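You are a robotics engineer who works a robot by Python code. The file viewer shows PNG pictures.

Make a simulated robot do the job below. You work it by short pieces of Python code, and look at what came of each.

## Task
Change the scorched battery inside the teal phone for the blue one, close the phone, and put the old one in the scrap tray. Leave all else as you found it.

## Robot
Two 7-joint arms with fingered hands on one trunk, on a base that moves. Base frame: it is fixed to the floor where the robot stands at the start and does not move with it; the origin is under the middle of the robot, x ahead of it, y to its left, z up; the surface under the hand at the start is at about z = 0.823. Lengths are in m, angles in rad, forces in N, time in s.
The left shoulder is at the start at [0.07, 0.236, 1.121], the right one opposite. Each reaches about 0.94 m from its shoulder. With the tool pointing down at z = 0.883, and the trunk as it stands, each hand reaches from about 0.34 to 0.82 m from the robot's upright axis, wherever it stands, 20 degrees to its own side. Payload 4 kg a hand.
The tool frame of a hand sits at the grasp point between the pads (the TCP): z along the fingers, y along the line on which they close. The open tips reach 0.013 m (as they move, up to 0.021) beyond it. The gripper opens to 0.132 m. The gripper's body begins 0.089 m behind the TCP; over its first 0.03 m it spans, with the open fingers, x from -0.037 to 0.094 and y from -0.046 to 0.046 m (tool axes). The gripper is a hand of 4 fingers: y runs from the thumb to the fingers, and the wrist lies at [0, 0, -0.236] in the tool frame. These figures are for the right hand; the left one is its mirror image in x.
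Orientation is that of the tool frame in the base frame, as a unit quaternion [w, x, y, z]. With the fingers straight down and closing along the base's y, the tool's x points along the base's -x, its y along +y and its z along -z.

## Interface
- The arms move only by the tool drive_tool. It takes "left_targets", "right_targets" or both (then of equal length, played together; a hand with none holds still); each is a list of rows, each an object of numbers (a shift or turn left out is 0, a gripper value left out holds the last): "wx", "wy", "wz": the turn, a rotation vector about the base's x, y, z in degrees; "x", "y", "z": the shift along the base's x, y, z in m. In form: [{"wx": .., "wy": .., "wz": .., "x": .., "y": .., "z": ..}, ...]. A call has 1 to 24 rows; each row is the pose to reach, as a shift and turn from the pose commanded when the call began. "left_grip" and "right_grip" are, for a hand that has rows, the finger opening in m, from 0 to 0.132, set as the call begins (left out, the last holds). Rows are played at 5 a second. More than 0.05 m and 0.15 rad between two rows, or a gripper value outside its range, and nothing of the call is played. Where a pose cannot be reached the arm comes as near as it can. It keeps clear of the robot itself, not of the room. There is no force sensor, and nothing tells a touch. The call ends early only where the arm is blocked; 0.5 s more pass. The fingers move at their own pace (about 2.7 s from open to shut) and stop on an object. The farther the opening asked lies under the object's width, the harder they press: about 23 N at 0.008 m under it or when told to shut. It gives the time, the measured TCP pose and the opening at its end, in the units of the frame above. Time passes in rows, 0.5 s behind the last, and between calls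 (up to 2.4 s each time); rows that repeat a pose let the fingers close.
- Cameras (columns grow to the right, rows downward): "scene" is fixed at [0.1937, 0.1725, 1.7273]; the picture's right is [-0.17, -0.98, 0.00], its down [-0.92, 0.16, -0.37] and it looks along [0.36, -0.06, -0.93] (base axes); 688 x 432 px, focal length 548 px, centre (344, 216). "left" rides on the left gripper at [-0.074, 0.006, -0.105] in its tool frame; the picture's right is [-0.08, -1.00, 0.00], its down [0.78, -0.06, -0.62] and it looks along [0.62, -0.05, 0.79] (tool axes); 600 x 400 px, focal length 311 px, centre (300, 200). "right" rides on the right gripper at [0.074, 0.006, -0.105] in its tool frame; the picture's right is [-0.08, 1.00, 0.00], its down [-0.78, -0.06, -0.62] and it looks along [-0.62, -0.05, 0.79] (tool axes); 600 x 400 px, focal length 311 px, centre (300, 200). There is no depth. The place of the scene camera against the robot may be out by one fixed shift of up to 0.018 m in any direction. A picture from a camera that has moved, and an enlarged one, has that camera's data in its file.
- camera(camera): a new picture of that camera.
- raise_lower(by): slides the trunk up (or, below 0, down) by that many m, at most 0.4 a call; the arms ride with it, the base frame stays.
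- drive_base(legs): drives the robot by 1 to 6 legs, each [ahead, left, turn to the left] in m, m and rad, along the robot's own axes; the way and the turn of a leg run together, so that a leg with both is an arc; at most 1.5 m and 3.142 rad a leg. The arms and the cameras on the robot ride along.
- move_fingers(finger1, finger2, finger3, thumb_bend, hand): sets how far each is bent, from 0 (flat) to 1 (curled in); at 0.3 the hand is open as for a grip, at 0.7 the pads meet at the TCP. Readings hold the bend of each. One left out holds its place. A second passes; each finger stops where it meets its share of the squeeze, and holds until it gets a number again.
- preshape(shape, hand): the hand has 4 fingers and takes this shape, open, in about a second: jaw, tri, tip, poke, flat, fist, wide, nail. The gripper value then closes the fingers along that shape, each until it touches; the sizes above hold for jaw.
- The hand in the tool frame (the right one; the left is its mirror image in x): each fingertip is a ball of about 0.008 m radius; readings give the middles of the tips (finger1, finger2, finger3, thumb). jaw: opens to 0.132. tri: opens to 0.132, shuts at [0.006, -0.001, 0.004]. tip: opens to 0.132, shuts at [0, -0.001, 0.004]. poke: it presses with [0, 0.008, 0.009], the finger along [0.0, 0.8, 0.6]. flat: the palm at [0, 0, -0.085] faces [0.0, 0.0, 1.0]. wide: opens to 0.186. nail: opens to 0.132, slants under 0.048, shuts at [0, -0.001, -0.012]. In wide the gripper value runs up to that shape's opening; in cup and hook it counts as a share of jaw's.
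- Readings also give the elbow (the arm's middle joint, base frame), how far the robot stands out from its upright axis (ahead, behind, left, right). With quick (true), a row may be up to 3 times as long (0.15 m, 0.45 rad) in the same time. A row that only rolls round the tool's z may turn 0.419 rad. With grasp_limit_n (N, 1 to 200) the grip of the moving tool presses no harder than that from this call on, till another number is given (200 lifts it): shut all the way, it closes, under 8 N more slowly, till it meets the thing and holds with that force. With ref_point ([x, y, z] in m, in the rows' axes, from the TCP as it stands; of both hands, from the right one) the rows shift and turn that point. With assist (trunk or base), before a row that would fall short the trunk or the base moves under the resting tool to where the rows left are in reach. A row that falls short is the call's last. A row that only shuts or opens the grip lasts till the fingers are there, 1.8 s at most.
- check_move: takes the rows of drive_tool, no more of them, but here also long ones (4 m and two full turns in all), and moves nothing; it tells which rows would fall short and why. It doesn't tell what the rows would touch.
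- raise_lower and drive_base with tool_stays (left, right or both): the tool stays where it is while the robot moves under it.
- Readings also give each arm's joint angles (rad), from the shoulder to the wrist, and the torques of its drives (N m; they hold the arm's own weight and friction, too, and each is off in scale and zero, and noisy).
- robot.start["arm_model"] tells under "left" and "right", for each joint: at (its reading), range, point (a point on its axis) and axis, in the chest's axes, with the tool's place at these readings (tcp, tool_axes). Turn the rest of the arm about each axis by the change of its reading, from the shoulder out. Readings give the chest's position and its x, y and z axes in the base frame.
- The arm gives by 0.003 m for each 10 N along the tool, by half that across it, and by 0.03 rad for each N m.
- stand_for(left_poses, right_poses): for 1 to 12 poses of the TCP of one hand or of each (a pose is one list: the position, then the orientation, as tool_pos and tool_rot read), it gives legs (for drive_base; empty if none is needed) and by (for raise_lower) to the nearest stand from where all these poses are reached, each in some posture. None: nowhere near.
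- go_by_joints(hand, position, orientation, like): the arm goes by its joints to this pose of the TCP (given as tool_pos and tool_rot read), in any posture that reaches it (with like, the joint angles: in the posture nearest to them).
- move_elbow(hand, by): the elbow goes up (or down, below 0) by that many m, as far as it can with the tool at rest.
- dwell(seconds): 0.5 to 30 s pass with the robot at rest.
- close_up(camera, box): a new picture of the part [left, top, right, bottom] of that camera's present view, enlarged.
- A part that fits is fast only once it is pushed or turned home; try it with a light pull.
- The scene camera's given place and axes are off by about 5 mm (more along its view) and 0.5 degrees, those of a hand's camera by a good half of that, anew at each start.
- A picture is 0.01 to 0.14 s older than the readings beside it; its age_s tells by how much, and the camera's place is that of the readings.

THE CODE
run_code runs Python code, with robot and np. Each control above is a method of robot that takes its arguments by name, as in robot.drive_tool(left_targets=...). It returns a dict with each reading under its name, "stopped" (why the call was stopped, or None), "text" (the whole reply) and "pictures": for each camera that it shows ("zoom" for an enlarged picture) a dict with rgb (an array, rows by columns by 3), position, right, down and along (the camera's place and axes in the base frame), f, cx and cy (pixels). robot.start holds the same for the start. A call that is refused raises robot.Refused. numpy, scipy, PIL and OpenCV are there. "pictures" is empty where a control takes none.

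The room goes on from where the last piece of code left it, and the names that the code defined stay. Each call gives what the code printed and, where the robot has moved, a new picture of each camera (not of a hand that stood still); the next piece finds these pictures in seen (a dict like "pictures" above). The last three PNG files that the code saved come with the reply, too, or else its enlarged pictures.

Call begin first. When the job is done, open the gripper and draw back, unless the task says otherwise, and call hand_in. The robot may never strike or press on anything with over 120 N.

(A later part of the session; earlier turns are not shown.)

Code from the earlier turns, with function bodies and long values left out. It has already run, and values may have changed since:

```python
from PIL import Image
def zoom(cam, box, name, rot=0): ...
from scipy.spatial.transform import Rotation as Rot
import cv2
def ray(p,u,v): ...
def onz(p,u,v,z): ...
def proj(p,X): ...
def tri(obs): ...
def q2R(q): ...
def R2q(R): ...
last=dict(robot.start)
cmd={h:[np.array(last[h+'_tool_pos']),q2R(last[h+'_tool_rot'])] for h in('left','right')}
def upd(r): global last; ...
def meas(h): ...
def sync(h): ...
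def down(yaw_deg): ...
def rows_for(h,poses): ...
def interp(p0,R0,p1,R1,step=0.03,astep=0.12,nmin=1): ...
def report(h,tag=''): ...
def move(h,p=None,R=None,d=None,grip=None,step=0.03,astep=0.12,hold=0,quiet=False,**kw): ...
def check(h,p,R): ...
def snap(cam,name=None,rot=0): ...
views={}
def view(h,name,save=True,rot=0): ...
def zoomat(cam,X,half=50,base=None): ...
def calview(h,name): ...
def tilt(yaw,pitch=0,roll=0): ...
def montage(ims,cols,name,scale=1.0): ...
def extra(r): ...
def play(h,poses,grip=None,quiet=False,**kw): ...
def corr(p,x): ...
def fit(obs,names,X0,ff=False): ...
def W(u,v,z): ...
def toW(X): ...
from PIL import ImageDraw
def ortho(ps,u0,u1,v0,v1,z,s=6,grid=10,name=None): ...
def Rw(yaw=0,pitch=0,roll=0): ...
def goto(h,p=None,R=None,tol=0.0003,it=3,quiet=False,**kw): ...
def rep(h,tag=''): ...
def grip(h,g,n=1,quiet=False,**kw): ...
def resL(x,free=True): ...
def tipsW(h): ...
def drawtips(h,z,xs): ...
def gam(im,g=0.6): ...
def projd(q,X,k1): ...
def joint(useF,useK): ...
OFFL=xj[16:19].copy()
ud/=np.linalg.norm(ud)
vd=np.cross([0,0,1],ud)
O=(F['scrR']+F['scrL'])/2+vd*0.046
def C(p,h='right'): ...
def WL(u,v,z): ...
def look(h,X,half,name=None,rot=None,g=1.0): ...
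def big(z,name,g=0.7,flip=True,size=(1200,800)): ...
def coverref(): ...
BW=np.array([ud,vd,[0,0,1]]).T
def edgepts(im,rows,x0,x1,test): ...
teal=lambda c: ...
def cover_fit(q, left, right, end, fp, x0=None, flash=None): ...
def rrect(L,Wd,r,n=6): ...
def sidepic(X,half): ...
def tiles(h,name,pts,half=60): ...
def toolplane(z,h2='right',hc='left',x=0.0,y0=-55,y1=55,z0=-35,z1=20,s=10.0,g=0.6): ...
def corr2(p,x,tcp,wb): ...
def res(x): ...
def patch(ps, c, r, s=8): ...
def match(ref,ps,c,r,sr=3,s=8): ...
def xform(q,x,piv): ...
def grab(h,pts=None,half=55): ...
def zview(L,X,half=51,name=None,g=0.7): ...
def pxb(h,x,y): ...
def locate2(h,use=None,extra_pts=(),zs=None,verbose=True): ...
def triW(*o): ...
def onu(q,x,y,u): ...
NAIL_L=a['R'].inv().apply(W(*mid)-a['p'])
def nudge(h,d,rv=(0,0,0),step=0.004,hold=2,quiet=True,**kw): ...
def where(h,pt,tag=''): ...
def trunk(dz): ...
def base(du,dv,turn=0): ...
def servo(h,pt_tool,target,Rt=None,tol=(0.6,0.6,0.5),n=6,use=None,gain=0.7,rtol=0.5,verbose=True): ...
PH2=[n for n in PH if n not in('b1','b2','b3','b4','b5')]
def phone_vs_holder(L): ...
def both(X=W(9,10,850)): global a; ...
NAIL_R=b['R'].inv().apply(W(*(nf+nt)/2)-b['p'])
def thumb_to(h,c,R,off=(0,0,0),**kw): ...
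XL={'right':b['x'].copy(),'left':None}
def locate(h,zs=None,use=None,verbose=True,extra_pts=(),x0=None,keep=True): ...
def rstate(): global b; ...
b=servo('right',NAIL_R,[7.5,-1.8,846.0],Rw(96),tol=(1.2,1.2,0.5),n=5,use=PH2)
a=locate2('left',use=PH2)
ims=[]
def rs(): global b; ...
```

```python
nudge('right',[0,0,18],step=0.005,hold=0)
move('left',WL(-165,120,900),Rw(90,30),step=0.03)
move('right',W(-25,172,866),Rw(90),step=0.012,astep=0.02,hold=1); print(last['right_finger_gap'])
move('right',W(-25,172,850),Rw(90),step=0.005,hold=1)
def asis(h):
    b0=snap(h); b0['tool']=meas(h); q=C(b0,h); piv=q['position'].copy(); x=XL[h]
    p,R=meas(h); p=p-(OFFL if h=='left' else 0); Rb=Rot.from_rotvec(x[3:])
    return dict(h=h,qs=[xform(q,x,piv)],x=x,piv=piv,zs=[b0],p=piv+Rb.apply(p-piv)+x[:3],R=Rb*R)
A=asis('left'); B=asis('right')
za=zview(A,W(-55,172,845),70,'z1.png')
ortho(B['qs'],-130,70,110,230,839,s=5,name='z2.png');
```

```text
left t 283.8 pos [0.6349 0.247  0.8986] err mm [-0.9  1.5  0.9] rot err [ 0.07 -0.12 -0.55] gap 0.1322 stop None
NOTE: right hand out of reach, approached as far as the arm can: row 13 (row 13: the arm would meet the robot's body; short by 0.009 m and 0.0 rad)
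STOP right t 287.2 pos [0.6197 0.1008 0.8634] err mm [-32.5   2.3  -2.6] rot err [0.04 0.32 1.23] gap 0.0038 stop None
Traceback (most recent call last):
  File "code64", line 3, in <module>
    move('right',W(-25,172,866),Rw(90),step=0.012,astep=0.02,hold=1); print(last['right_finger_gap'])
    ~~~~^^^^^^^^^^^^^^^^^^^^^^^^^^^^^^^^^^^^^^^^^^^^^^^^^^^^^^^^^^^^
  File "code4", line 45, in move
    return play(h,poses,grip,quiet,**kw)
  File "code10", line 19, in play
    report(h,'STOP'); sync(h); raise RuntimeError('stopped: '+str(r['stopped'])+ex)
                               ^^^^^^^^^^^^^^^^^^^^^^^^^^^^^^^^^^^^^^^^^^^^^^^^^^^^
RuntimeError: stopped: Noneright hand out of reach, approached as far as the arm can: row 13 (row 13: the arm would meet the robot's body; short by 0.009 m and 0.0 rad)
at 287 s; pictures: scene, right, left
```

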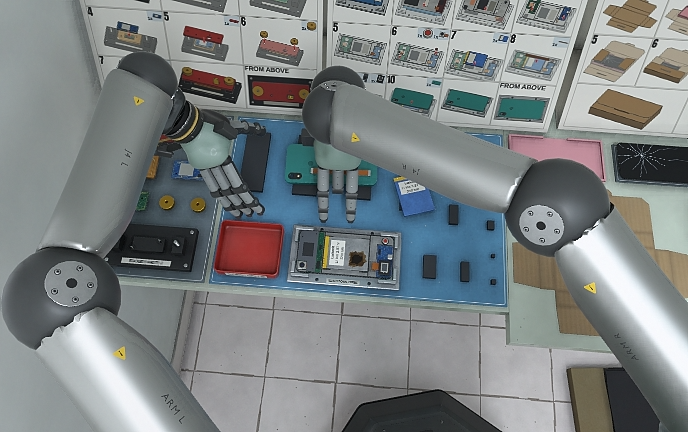

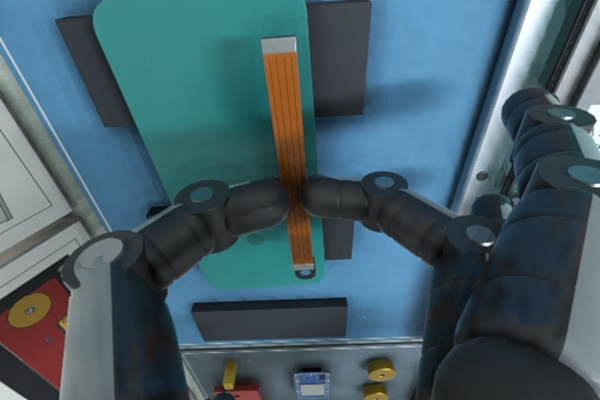

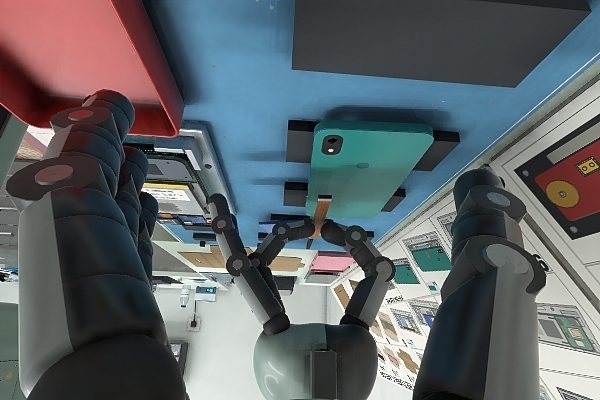

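```python
print(last['right_joint angles'],last['right_elbow'])
for tg,R in [((-25,160,845),Rw(90)),((-15,160,845),Rw(90)),((-15,165,845),Rw(90)),((-10,165,845),Rw(90,-3)),((-15,165,845),Rw(80))]:
    print(tg,check('right',W(*tg),R).split('\n')[0])
def asis(h):
    b0=snap(h); b0['tool']=meas(h); q=C(b0,h); piv=q['position'].copy(); x=XL[h]
    p,R=meas(h); p=p-(OFFL if h=='left' else 0); Rb=Rot.from_rotvec(x[3:])
    return dict(h=h,qs=[xform(q,x,piv)],x=x,piv=piv,zs=[b0],p=piv+Rb.apply(p-piv)+x[:3],R=Rb*R)
A=asis('left'); B=asis('right')
ortho(B['qs'],-130,70,110,230,839,s=5,name='z2.png'); print(toW(B['p']+B['R'].apply(NAIL_R)))
```

```text
[1.955, -0.386, -2.379, 0.817, -1.033, 0.895, -0.037] [0.3676, -0.0838, 1.2168]
(-25, 160, 845) right hand would fall short: row 1 (row 1: the arm would meet the robot's body; short by 0.024 m and 0.017 rad; the last pose is in reach with the trunk moved by 0.05 m; with assist the robot looks for a place from which the rows are in reach)
(-15, 160, 845) right hand would fall short: row 1 (row 1: the arm would meet the robot's body; short by 0.012 m and 0.017 rad; the last pose is in reach with the trunk moved by -0.05 m; with assist the robot looks for a place from which the rows are in reach)
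(-15, 165, 845) right hand would fall short: row 1 (row 1: the arm would meet the robot's body; short by 0.02 m and 0.017 rad; another posture of the arm reaches the last pose; with assist the robot looks for a place from which the rows are in reach)
(-10, 165, 845) every row is in reach
(-15, 165, 845) right hand would fall short: row 1 (row 1: the arm would meet the robot's body; short by 0.022 m and 0.14 rad; the last pose is in reach with the trunk moved by -0.05 m; with assist the robot looks for a place from which the rows are in reach)
[-18.2005 141.4556 866.6205]
at 287 s; pictures: scene, z2.png
```

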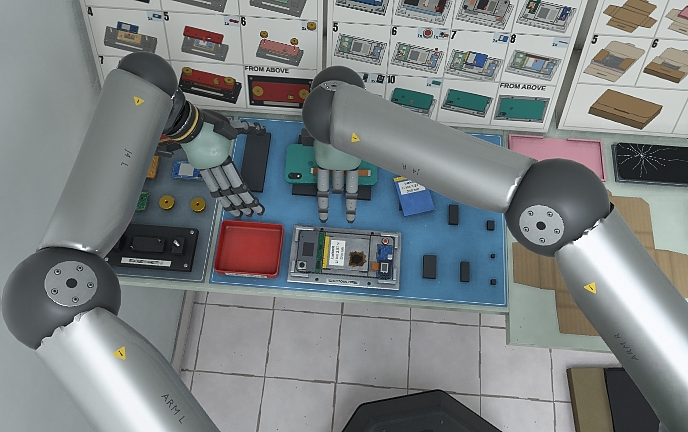

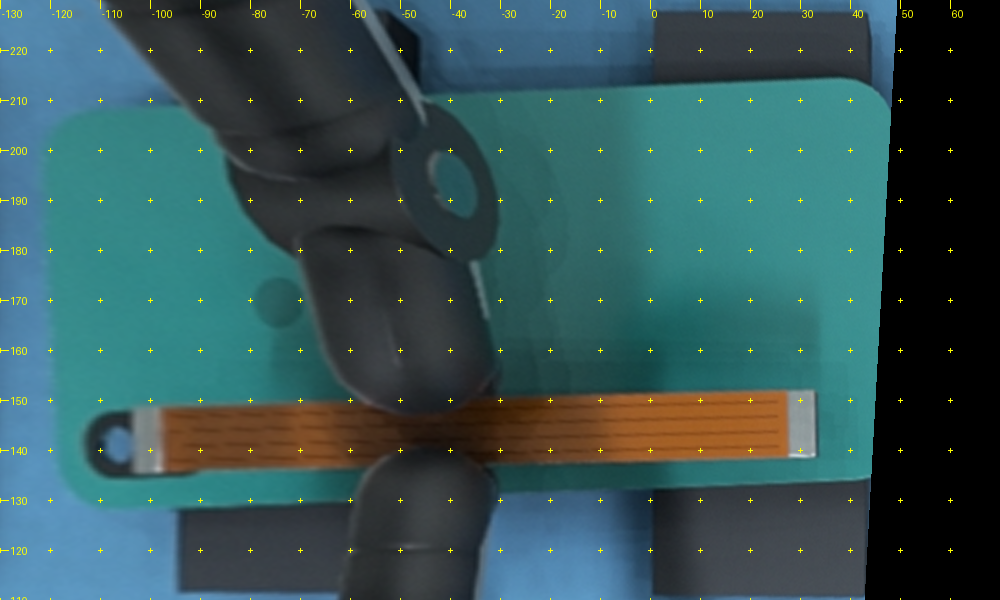

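```python
r=upd(robot.move_elbow(hand='right',by=-0.04)); print(extra(r),r['right_joint angles'],r['right_elbow'],r['right_finger_gap']); sync('right')
for tg,R in [((-25,165,845),Rw(90)),((-20,160,845),Rw(90)),((-20,155,845),Rw(90))]:
    print(tg,check('right',W(*tg),R).split('\n')[0])
```

```text
right hand out of reach, approached as far as the arm can: row 1 [1.906, -0.394, -2.302, 0.726, -1.182, 0.84, -0.171] [0.3659, -0.0799, 1.2049] 0.0038
(-25, 165, 845) right hand would fall short: row 1 (row 1: the arm would meet the robot's body; short by 0.031 m and 0.017 rad; the last pose is in reach with the trunk moved by 0.05 m; with assist the robot looks for a place from which the rows are in reach)
(-20, 160, 845) right hand would fall short: row 1 (row 1: the arm would meet the robot's body; short by 0.025 m and 0.017 rad; another posture of the arm reaches the last pose; with assist the robot looks for a place from which the rows are in reach)
(-20, 155, 845) right hand would fall short: row 1 (row 1: the arm would meet the robot's body; short by 0.021 m and 0.017 rad; the last pose is in reach with the trunk moved by 0.05 m; with assist the robot looks for a place from which the rows are in reach)
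at 288 s; pictures: scene
```

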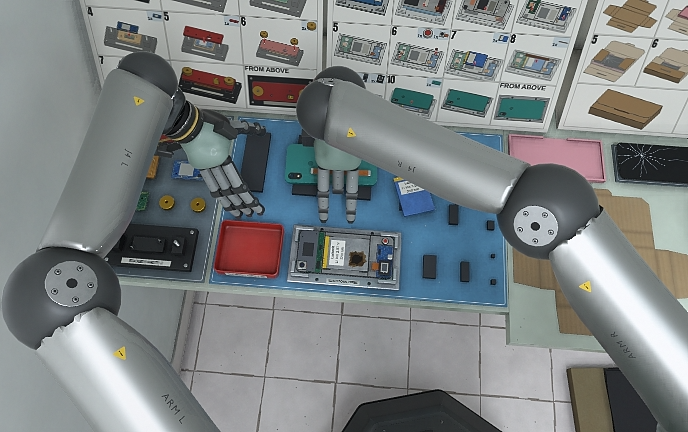

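```python
r=upd(robot.drive_base(legs=[[0.03,0.03,0]])); print(extra(r),r['stopped'],r['robot x, y, heading'],r['right_finger_gap']); sync('right'); sync('left')
rep('right'); rep('left')
print(check('right',W(-28,166,842),Rw(90)).split('\n')[0])
move('right',W(-28,166,862),Rw(90),step=0.01,astep=0.02,hold=0)
move('right',W(-28,166,849),Rw(90),step=0.005,hold=1)
move('left',WL(-165,150,890),Rw(90,33),step=0.03,hold=1)
A=asis('left'); B=asis('right')
za=zview(A,W(-60,166,845),70,'z1.png'); print(toW(B['p']+B['R'].apply(NAIL_R)),last['right_finger_gap'])
```

```text
None [0.0311, 0.0333, 0.003] 0.0038
 right t 289.6 W [-55.5 161.5 863.1] cmdW [-55.5 161.5 863.1] roterr [0. 0. 0.] gap 0.0038
 left t 289.6 W [-199.9  140.7  899.2] cmdW [-199.9  140.7  899.2] roterr [0. 0. 0.] gap 0.1322
every row is in reach
 right t 290.6 pos [0.6474 0.1023 0.862 ] err mm [ 0.3 -0.6  0. ] rot err [-0.27 -0.21  0.34] gap 0.0038 stop None
 right t 291.5 pos [0.6473 0.1032 0.8488] err mm [ 0.2  0.3 -0.2] rot err [ 0.23 -0.11  0.09] gap 0.0038 stop None
 left t 292.5 pos [0.667  0.2357 0.8857] err mm [ 2.1 -2.4 -2. ] rot err [-0.14 -0.1   0.19] gap 0.1322 stop None
[-27.6475 167.3912 852.1588] 0.0038
at 292 s; pictures: scene, right, left, z1.png
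```

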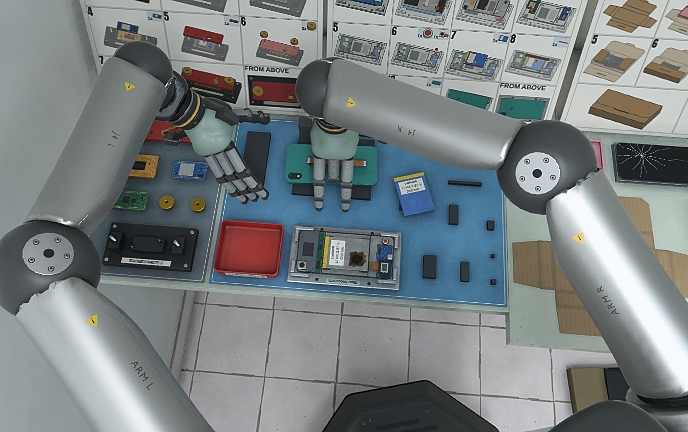

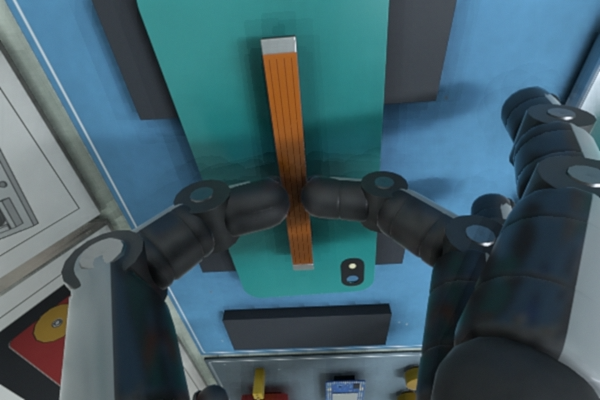

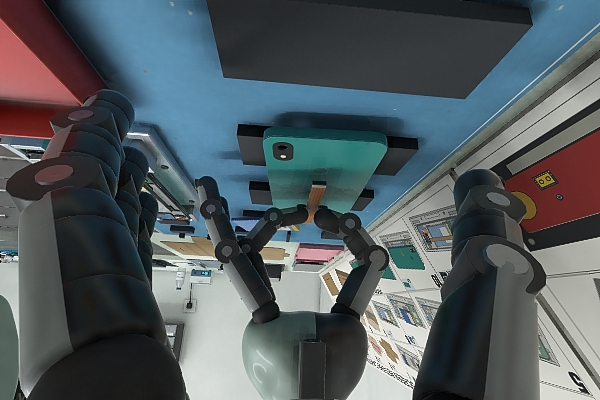

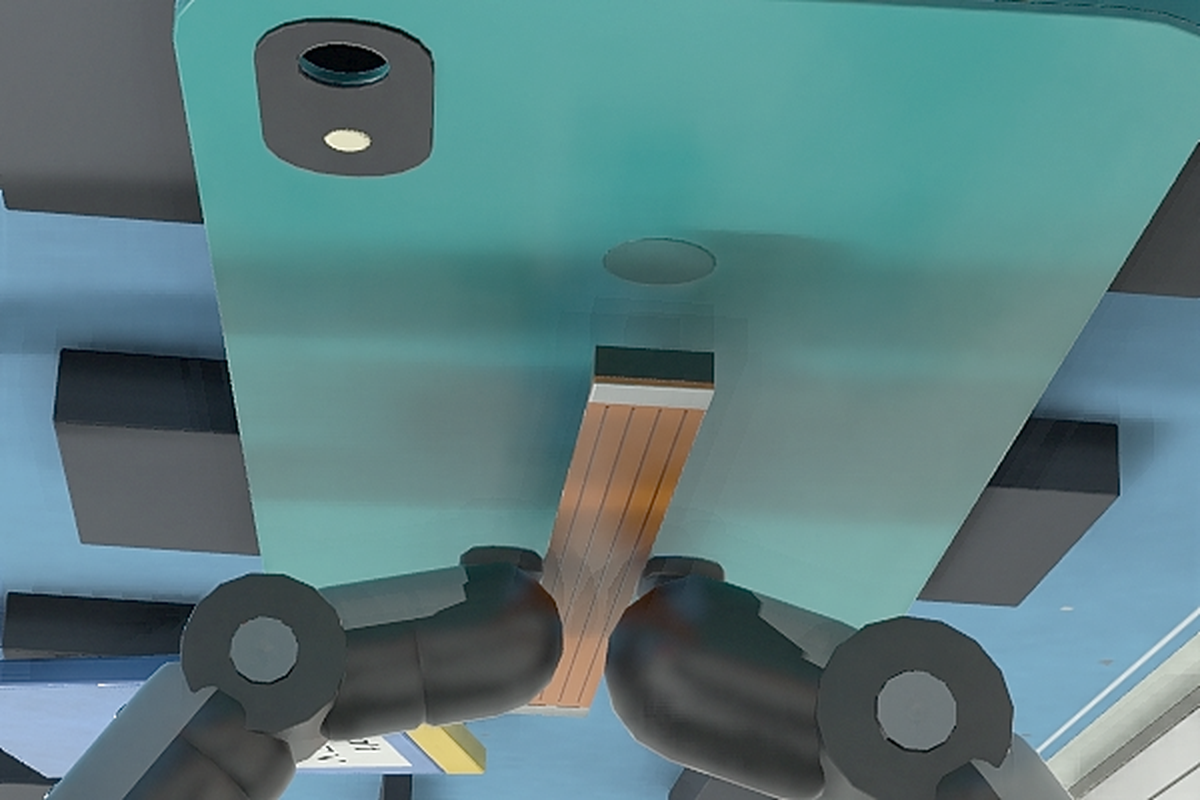

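```python
ims=[]
for dz in (-6,-2.5):
    nudge('right',[0,0,dz],step=0.002,hold=1); B=asis('right'); print(toW(B['p']+B['R'].apply(NAIL_R)),last['right_finger_gap'])
    ims.append(gam(zview(A,W(-60,166,843),55)['rgb'],.8)); ims.append(zview(B,W(23,167,842),60)['rgb'][::-1,::-1])
montage(ims,2,'z1.png')
```

```text
[-27.0114 168.0487 846.9513] 0.0038
[-25.9533 165.5418 844.8387] 0.0038
at 294 s; pictures: scene, right, z1.png
```

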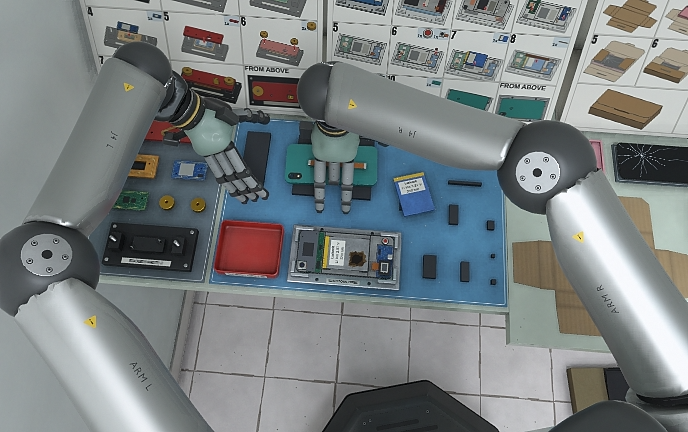

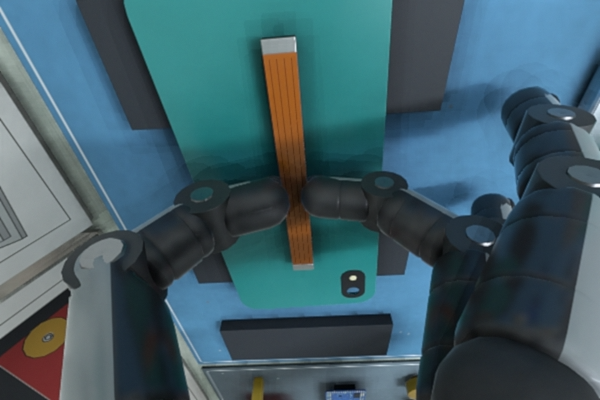

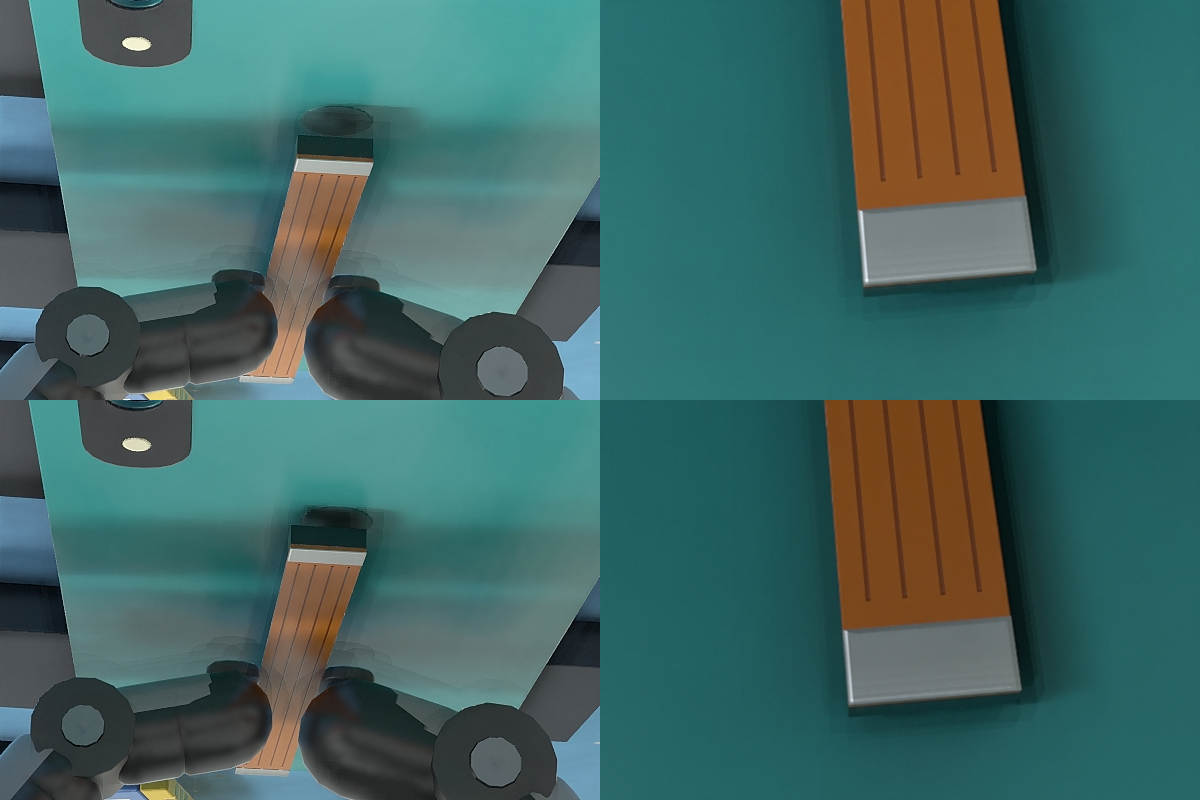

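```python
ims=[]
nudge('right',[0,0,-2.3],step=0.0012,hold=1); B=asis('right'); print(toW(B['p']+B['R'].apply(NAIL_R)),last['right_finger_gap'])
ims.append(gam(zview(A,W(-60,166,843),55)['rgb'],.8)); ims.append(zview(B,W(23,167,842),60)['rgb'][::-1,::-1])
montage(ims,2,'z1.png')
```

```text
[-26.8095 167.28   842.0535] 0.0038
at 295 s; pictures: scene, z1.png
```

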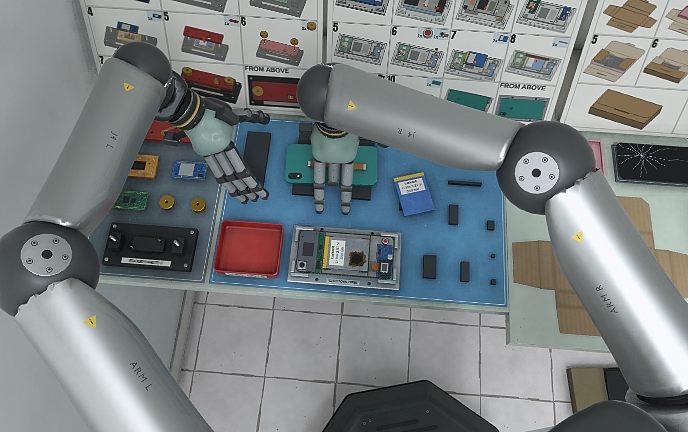

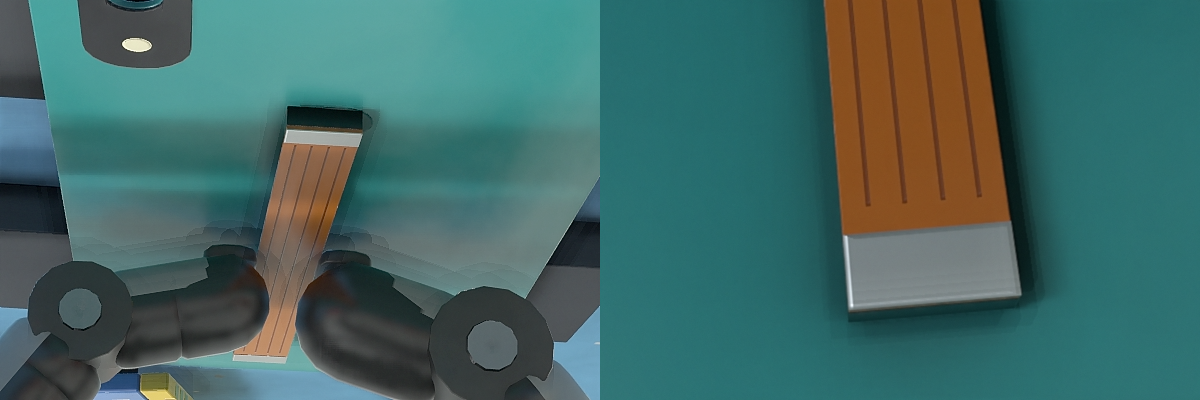

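```python
flexPark=dict(B=B,cmd=list(cmd['right']),meas=meas('right'))
ims=[]
for g in (0.009,0.016):
    grip('right',g,2); ims.append(gam(zview(A,W(-60,166,843),55)['rgb'],.8))
nudge('right',[0,0,25],step=0.006,hold=1)
ims.append(gam(zview(A,W(-60,166,843),55)['rgb'],.8)); ims.append(snap('right')['rgb'])
montage(ims,2,'z1.png')
```

```text
right ask 0.009 gap 0.0084 bend [0.02, 0.72, 0.02, 0.57] tips [[0.0229, 0.1011, -0.0115], [0.0001, 0.0111, -0.0096], [-0.0229, 0.101, -0.0099], [-0.0001, -0.0137, -0.0123]]
right ask 0.016 gap 0.0156 bend [0.02, 0.71, 0.01, 0.55] tips [[0.0226, 0.1005, -0.0098], [0.0002, 0.0163, -0.0099], [-0.023, 0.1033, -0.012], [0.0002, -0.0172, -0.013]]
at 299 s; pictures: scene, right, z1.png
```

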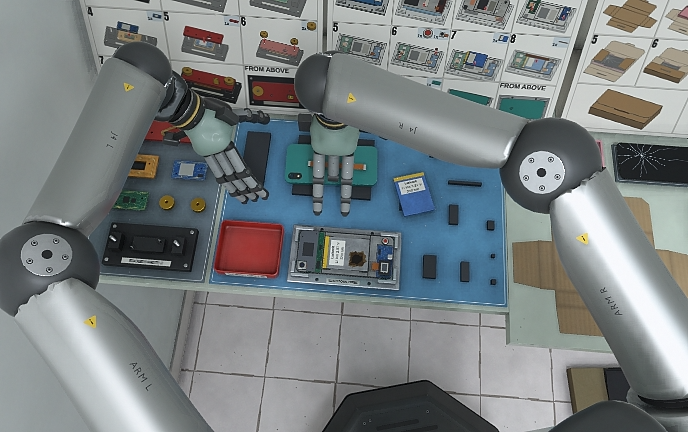

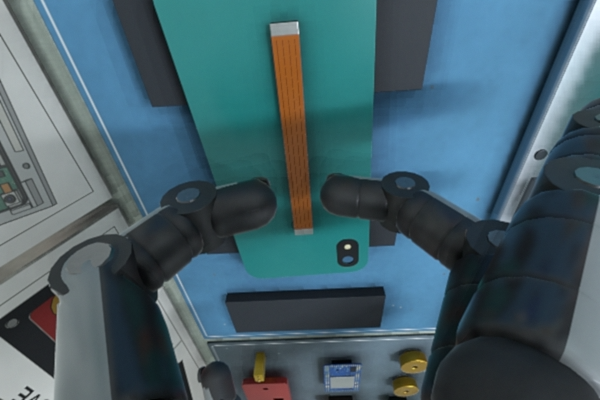

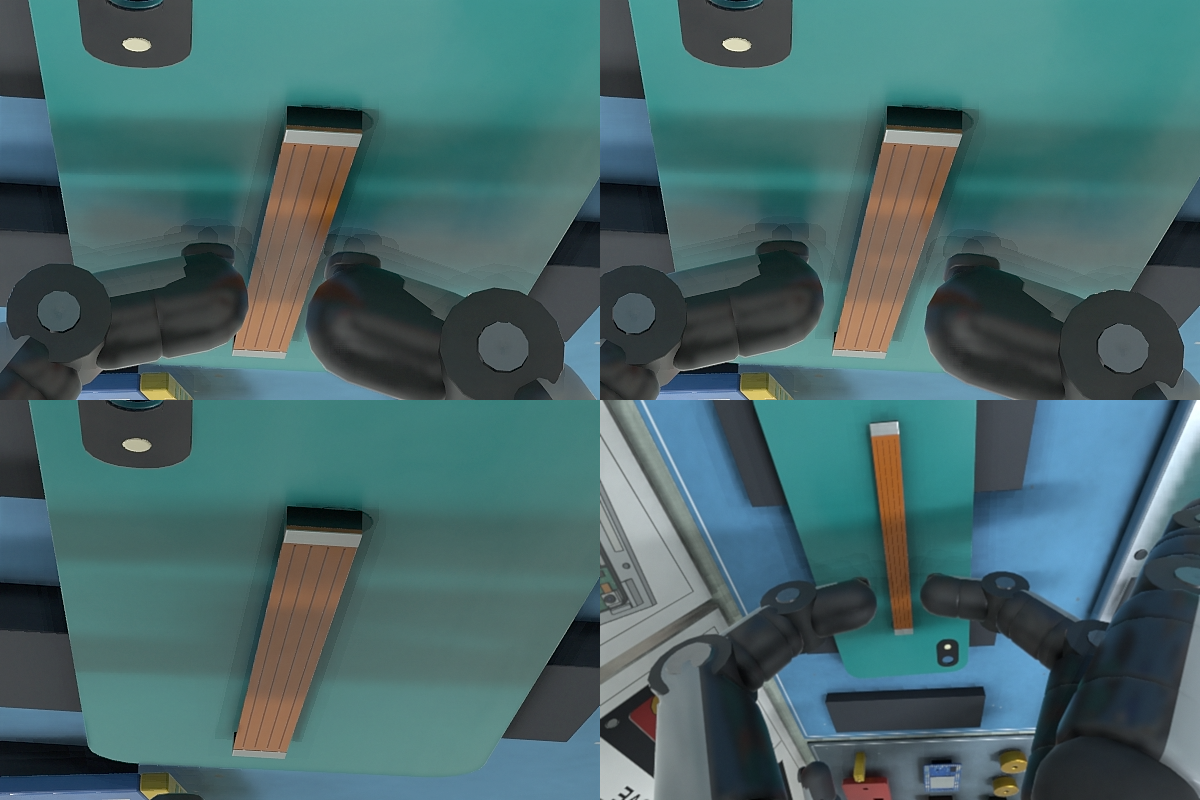

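```python
q=C(views['side1zz'])
print('pad foot',toW(onz(q,600-310,400-251,0.830)),'post foot',toW(onz(q,600-165,400-333,0.830)))
nudge('right',[0,0,25],step=0.02,hold=0)
move('right',W(150,10,915),Rw(90,-20))
upd(robot.preshape(shape='jaw',hand='right'))
move('right',W(150,2,880),Rw(90,-40),hold=1)
move('left',WL(-150,100,930),Rw(90,20))
move('left',WL(-10,2,900),Rw(90))
upd(robot.preshape(shape='nail',hand='left')); grip('left',0.053,3,grasp_limit_n=200)
move('left',WL(3,0,868),Rw(90),step=0.015,hold=1)
a=locate2('left',use=PH2); b=locate2('right',use=PH2)
zb=zview(b,W(3,2,858),75,'z1.png')
ortho(a['qs'],-60,70,-45,45,845.5,s=8,grid=5,name='z2.png');
```

```text
pad foot [ 73.6666  -0.2331 830.    ] post foot [ 88.6175 -18.9538 830.    ]
 right t 302.5 pos [ 0.4495 -0.0317  0.9146] err mm [-2.5 -0.7 -0.4] rot err [ 0.17 -0.13 -0.06] gap 0.0157 stop None
 right t 304.7 pos [ 0.4426 -0.0289  0.8805] err mm [-1.6  0.1  0.5] rot err [ 0.08 -0.11  0.09] gap 0.1307 stop None
 left t 305.8 pos [0.6146 0.2339 0.9257] err mm [ 1.9 -2.  -2. ] rot err [ 0.04 -0.08  0.29] gap 0.1322 stop None
 left t 307.9 pos [0.4825 0.1259 0.8981] err mm [-0.7  1.4  0.4] rot err [ 0.07 -0.09 -0.07] gap 0.1322 stop None
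left ask 0.053 gap 0.0527 bend [0.0, 0.57, 0.0, 0.42] tips [[-0.0232, 0.1034, -0.0128], [0.0002, 0.0339, -0.0084], [0.0222, 0.1032, -0.013], [0.0006, -0.0364, -0.0091]]
 left t 312.6 pos [0.478  0.1109 0.866 ] err mm [-0.  -1.5  0.3] rot err [ 0.07 -0.09 -0.07] gap 0.0527 stop None
left n 10 good 10 TCP(P) [  3.69   1.58 866.93] minus reading [-0.74  1.21 -1.36] rot [ 0.72 -0.53 -0.79]
right n 12 good 12 TCP(P) [156.46   2.2  880.91] minus reading [ 6.04  1.65 -0.49] rot [ 0.39 -0.55 -0.3 ]
at 313 s; pictures: scene, right, left, z1.png, z2.png
```

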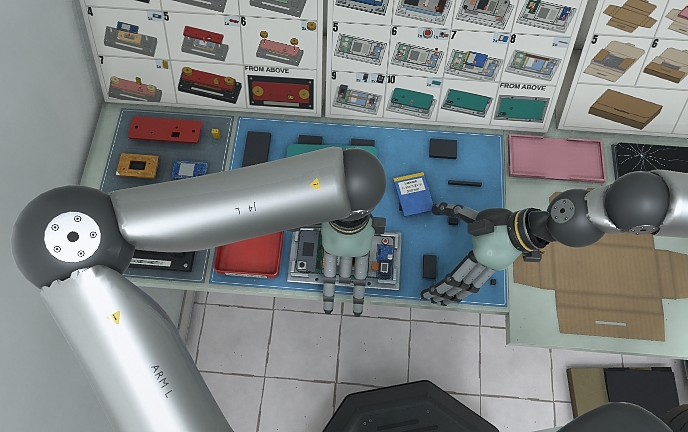

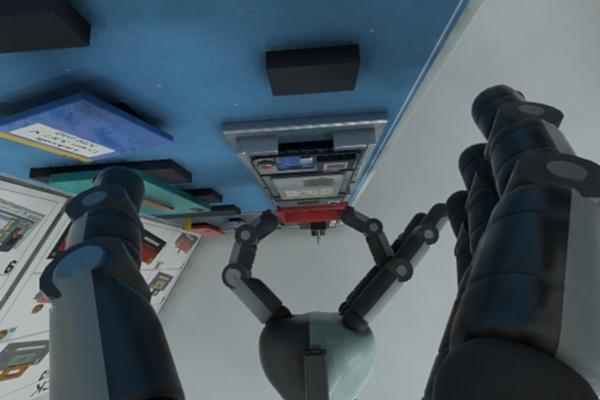

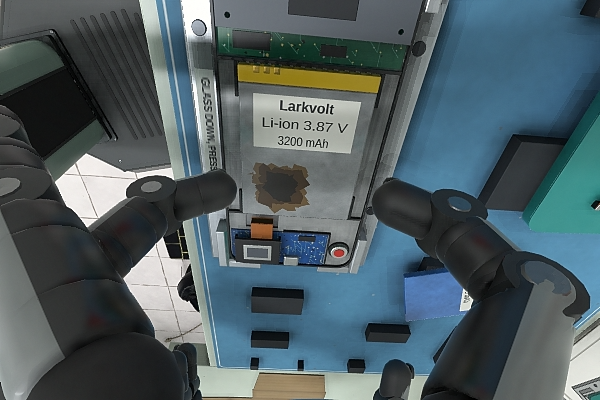

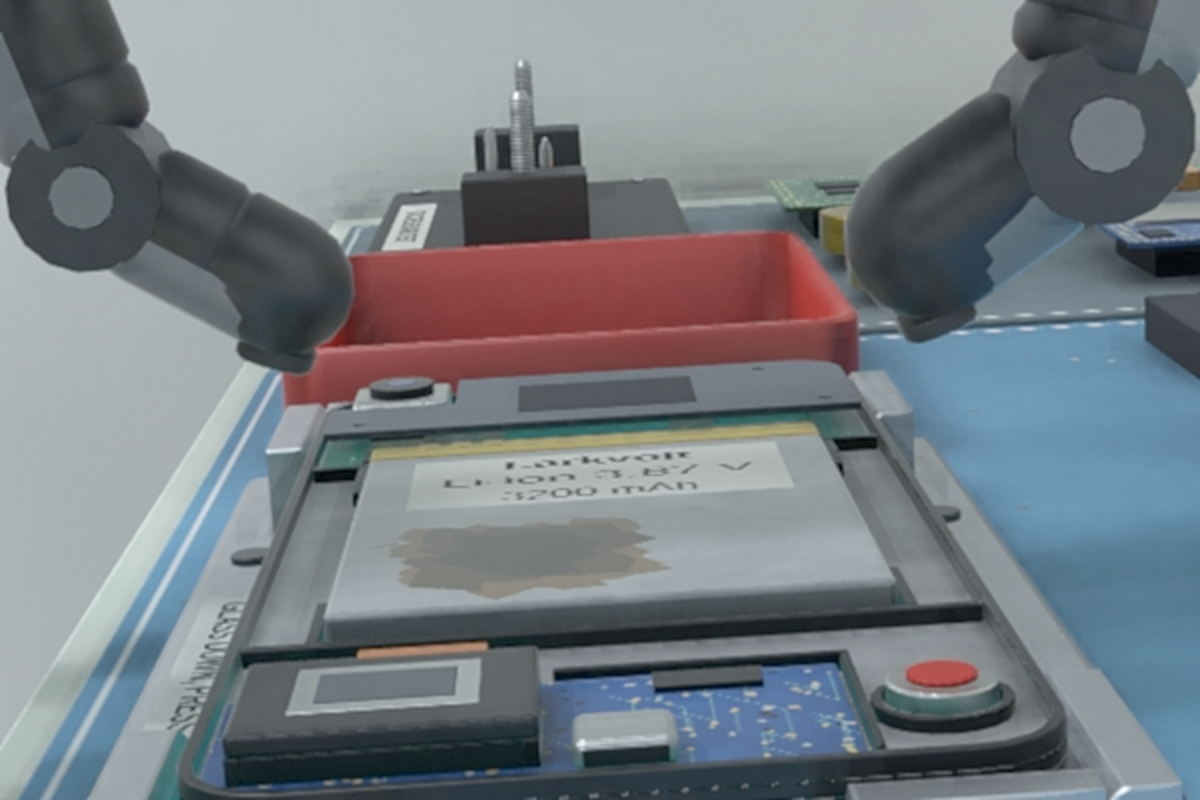

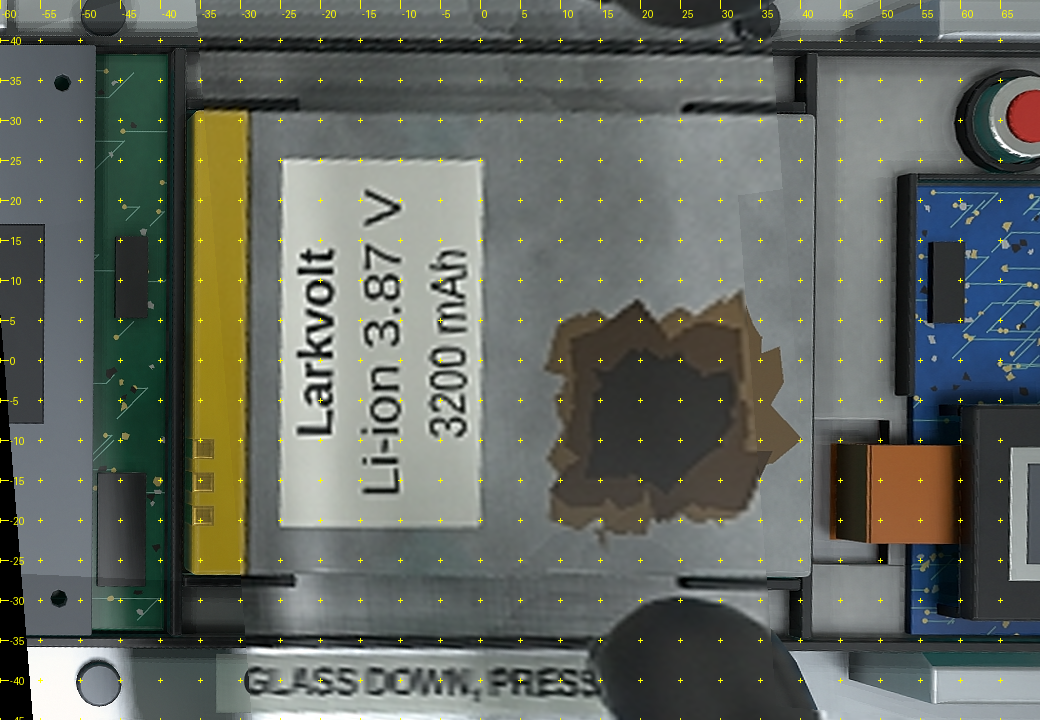

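```python
def planeu(q,u,v0,v1,z0,z1,s=10,g=0.7):
    V,Z=np.meshgrid(v0+(np.arange(int((v1-v0)*s))+.5)/s,z1-(np.arange(int((z1-z0)*s))+.5)/s)
    X=O+u*ud/1000+V[...,None]*vd/1000+Z[...,None]*np.array([0,0,1e-3]); D=X-q['position']; aa=D@q['along']
    mu=(q['cx']+q['f']*(D@q['right'])/aa-0.5).astype(np.float32); mv=(q['cy']+q['f']*(D@q['down'])/aa-0.5).astype(np.float32)
    im=Image.fromarray(gam(cv2.remap(np.ascontiguousarray(q['rgb']),mu,mv,cv2.INTER_CUBIC),g)); d=ImageDraw.Draw(im)
    for gy in np.arange(np.ceil(v0/5)*5,v1,5):
        d.text(((gy-v0)*s+2,2),'%g'%gy,fill='yellow')
        for gz in np.arange(np.ceil(z0/5)*5,z1,5):
            x,y=(gy-v0)*s,(z1-gz)*s; d.line([x-2,y,x+2,y],fill='yellow'); d.line([x,y-2,x,y+2],fill='yellow')
    for gz in np.arange(np.ceil(z0/5)*5,z1,5): d.text((2,(z1-gz)*s-4),'%g'%gz,fill='yellow')
    return np.array(im)
ims=[]
for g in (0.053,0.049,0.045):
    if g!=0.053: grip('left',g,2)
    a=locate('left',use=PH2,verbose=False); c=toW(a['p']+a['R'].apply(NAIL_L)); print(c)
    zb=zview(b,W(c[0],2,866),70); ims.append(planeu(zb,c[0],-45,50,858,882,s=12))
montage(ims,1,'z1.png')
```

```text
[  7.5127   3.2208 869.464 ]
left ask 0.049 gap 0.0492 bend [0.0, 0.59, 0.0, 0.42] tips [[-0.0226, 0.1028, -0.0115], [0.0003, 0.0323, -0.0102], [0.0222, 0.1032, -0.013], [0.0006, -0.0341, -0.0123]]
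[  7.3012   3.2368 869.7763]
left ask 0.045 gap 0.0425 bend [0.04, 0.6, 0.03, 0.42] tips [[-0.0233, 0.0991, -0.0089], [0.0001, 0.0302, -0.0106], [0.0225, 0.0992, -0.0087], [0.0, -0.0322, -0.0131]]
[  7.3252   3.1188 869.7532]
at 315 s; pictures: scene, left, z1.png
```

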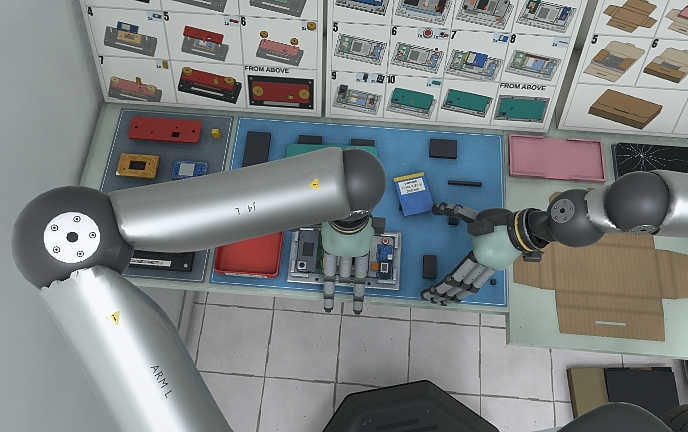

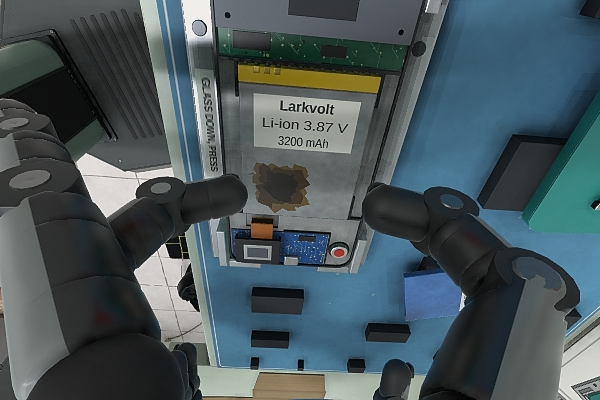

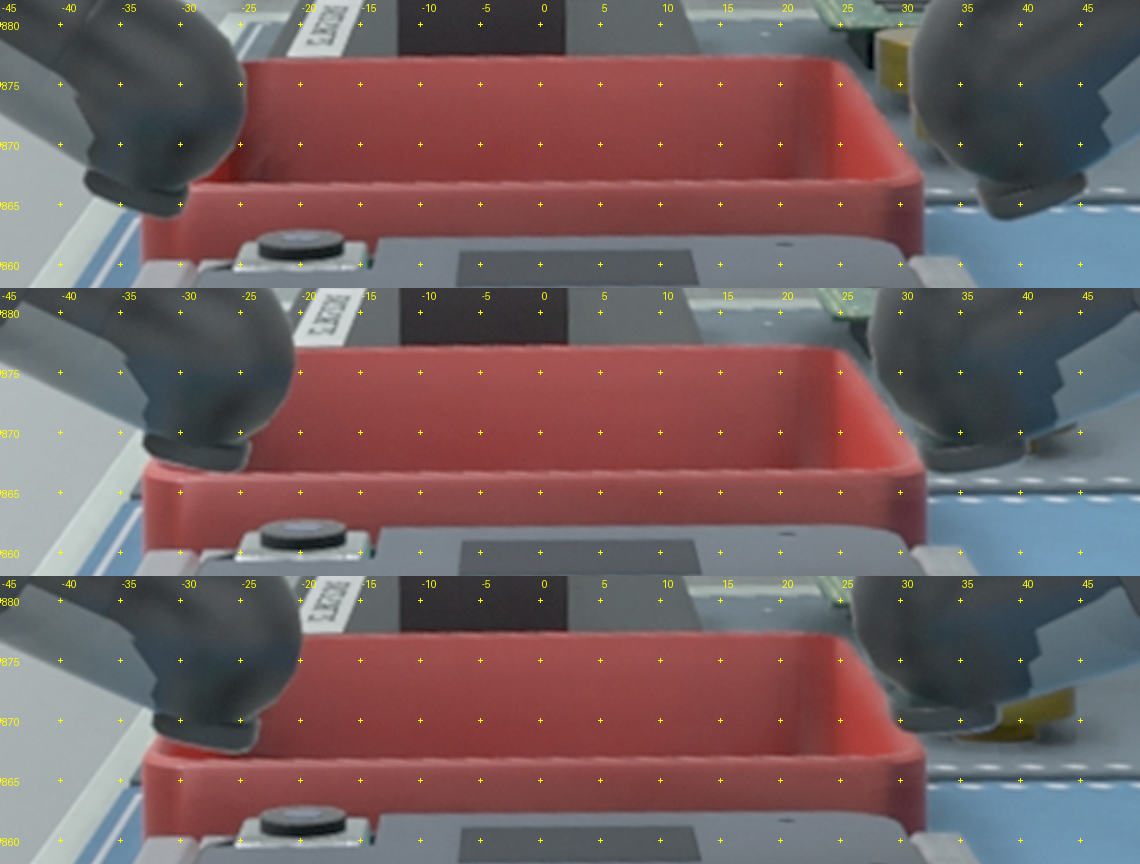

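```python
grip('left',0.0525,2)
a=servo('left',NAIL_L,[3,1.8,856],Rw(90),tol=(1.5,1.0,1.5),n=4,use=PH2)
a=servo('left',NAIL_L,[3,1.8,851],Rw(90),tol=(1.5,0.8,1.0),n=4,use=PH2)
a=servo('left',NAIL_L,[3,1.8,845.7],Rw(90),tol=(2,1.2,0.6),n=5,use=PH2)
b=locate('right',use=PH2); zb=zview(b,W(3,2,848),70,'z1.png'); print(last['left_joint torques'])
```

```text
left ask 0.0525 gap 0.0517 bend [0.04, 0.57, 0.03, 0.42] tips [[-0.0233, 0.0991, -0.0089], [0.0008, 0.0343, -0.0077], [0.0225, 0.0992, -0.0087], [0.0004, -0.0366, -0.0092]]
 servo [  7.43   3.15 869.76] rot err [-0.82  0.49  0.87] cmd [  4.6  -0.2 865.7]
 servo [  1.82   2.32 857.03] rot err [0.04 0.07 0.22] cmd [  1.1  -1.1 852.8]
 servo [  1.82   2.32 857.03] rot err [0.04 0.07 0.22] cmd [  1.1  -1.1 852.8]
 servo [  2.29   3.35 851.66] rot err [-0.13  0.22  0.37] cmd [  1.9  -1.5 847.7]
 servo [  4.76   0.81 851.71] rot err [-0.26  0.2   0.35] cmd [  1.9  -2.6 847.3]
 servo [  4.1    1.32 850.5 ] rot err [0.02 0.17 0.29] cmd [  0.7  -1.9 846.8]
 servo [  4.1    1.32 850.5 ] rot err [0.02 0.16 0.29] cmd [  0.7  -1.9 846.8]
 servo [  2.73   2.09 847.67] rot err [-0.15  0.15  0.29] cmd [  0.7  -1.9 842.9]
 servo [  3.5    0.15 847.01] rot err [-0.27  0.17  0.3 ] cmd [  0.7  -1.9 841.5]
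 servo [  4.51   3.37 847.28] rot err [-0.56  0.34  0.23] cmd [  0.7  -0.7 840.6]
 servo [  3.15   3.48 847.39] rot err [-0.3  0.2  0.3] cmd [ -0.4  -1.8 839.5]
 servo [  3.41   2.68 846.03] rot err [-0.41  0.46  0.29] cmd [ -0.4  -3.  838.3]
right n 11 good 11 TCP(P) [156.89   1.6  881.16] minus reading [ 5.96  1.43 -0.44] rot [ 0.47 -0.57 -0.29]
[12.79, 0.89, 2.9, -1.81, -0.23, 0.12, 0.2]
at 322 s; pictures: scene, left, z1.png
```

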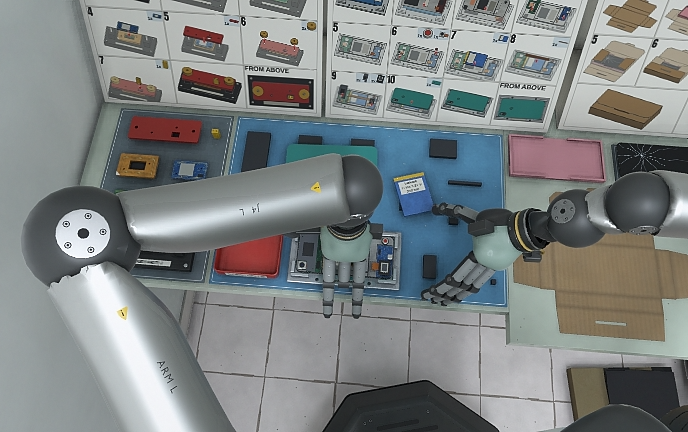

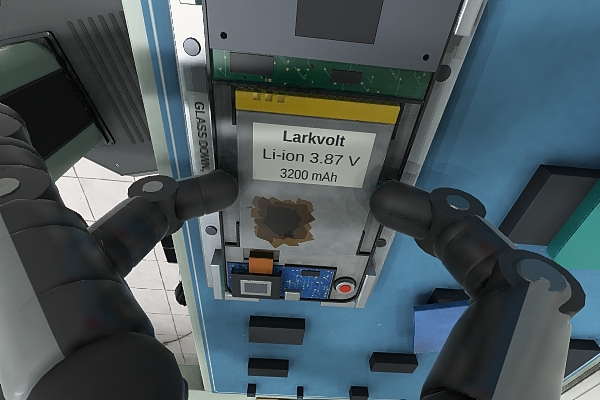

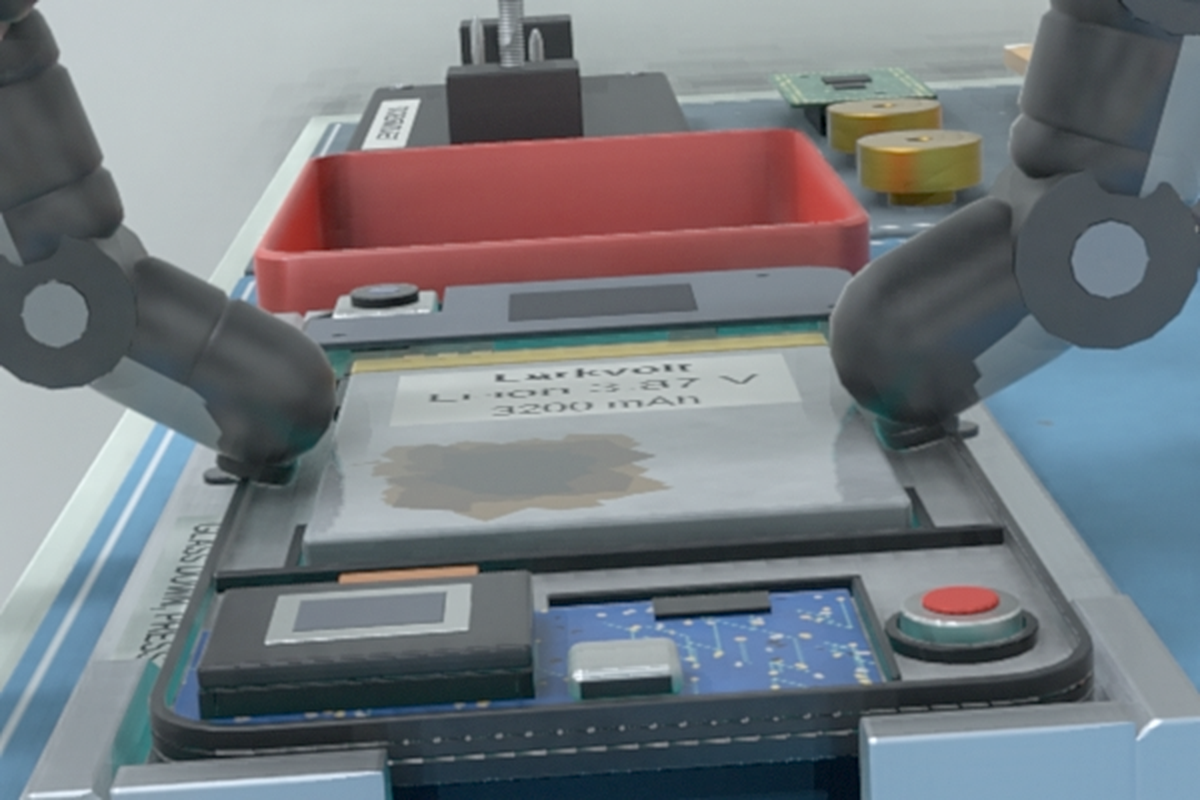

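```python
grip('left',0.035,5,grasp_limit_n=12)
a=locate('left',use=PH2); print(toW(a['p']+a['R'].apply(NAIL_L)),last['left_joint torques'])
zb=zview(b,W(3,2,848),70,'z1.png')
upd(robot.preshape(shape='poke',hand='right')); print(last['right_fingertips'])
Rr=Rw(90,-38); TH=np.array([0,0.003,0.004])
OFFR=np.array([3.5,1.2,-1.0])
thumb_to('right',(85,10,880),Rr,OFFR,step=0.015)
thumb_to('right',(55,10,866),Rr,OFFR,step=0.008,hold=1)
print(np.round([toW(t)+OFFR for t in tipsW('right')],1),last['right_joint torques'])
a=locate('left',use=PH2); za=zview(a,W(55,10,856),60,'z2.png')
```

```text
left ask 0.035 gap 0.0481 bend [0.09, 0.6, 0.09, 0.42] tips [[-0.0233, 0.0944, -0.0062], [-0.0002, 0.0316, -0.0108], [0.023, 0.0946, -0.0054], [0.0005, -0.0354, -0.0113]]
left n 11 good 11 TCP(P) [ -1.44  -0.21 842.15] minus reading [-1.05  0.76 -2.15] rot [ 0.88 -0.65 -0.88]
[  2.3725   1.4989 844.6684] [15.11, 0.49, 4.46, -1.76, -0.36, 0.57, 0.23]
[[0.0223, 0.0089, -0.0305], [0.0001, 0.011, -0.0296], [-0.0228, 0.0092, -0.0291], [-0.0009, 0.0044, 0.004]]
 right t 327.0 pos [0.4698 0.035  0.885 ] err mm [-0.2  2.5  0.8] rot err [0.18 0.12 0.18] gap 0.0001 stop None
 right t 328.4 pos [0.4774 0.0633 0.8706] err mm [-0.   1.7  0.4] rot err [0.18 0.12 0.18] gap 0.0001 stop None
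[[ 93.7   1.9 882. ]
 [ 75.6   1.7 895.8]
 [ 58.9   1.2 910. ]
 [ 53.1  12.7 866.5]] [18.8, 0.27, 9.03, 0.53, 1.17, -0.25, -0.01]
left n 10 good 10 TCP(P) [ -1.54  -0.52 841.94] minus reading [-0.96  0.91 -2.26] rot [ 0.84 -0.65 -0.9 ]
at 328 s; pictures: scene, right, left, z1.png, z2.png
```

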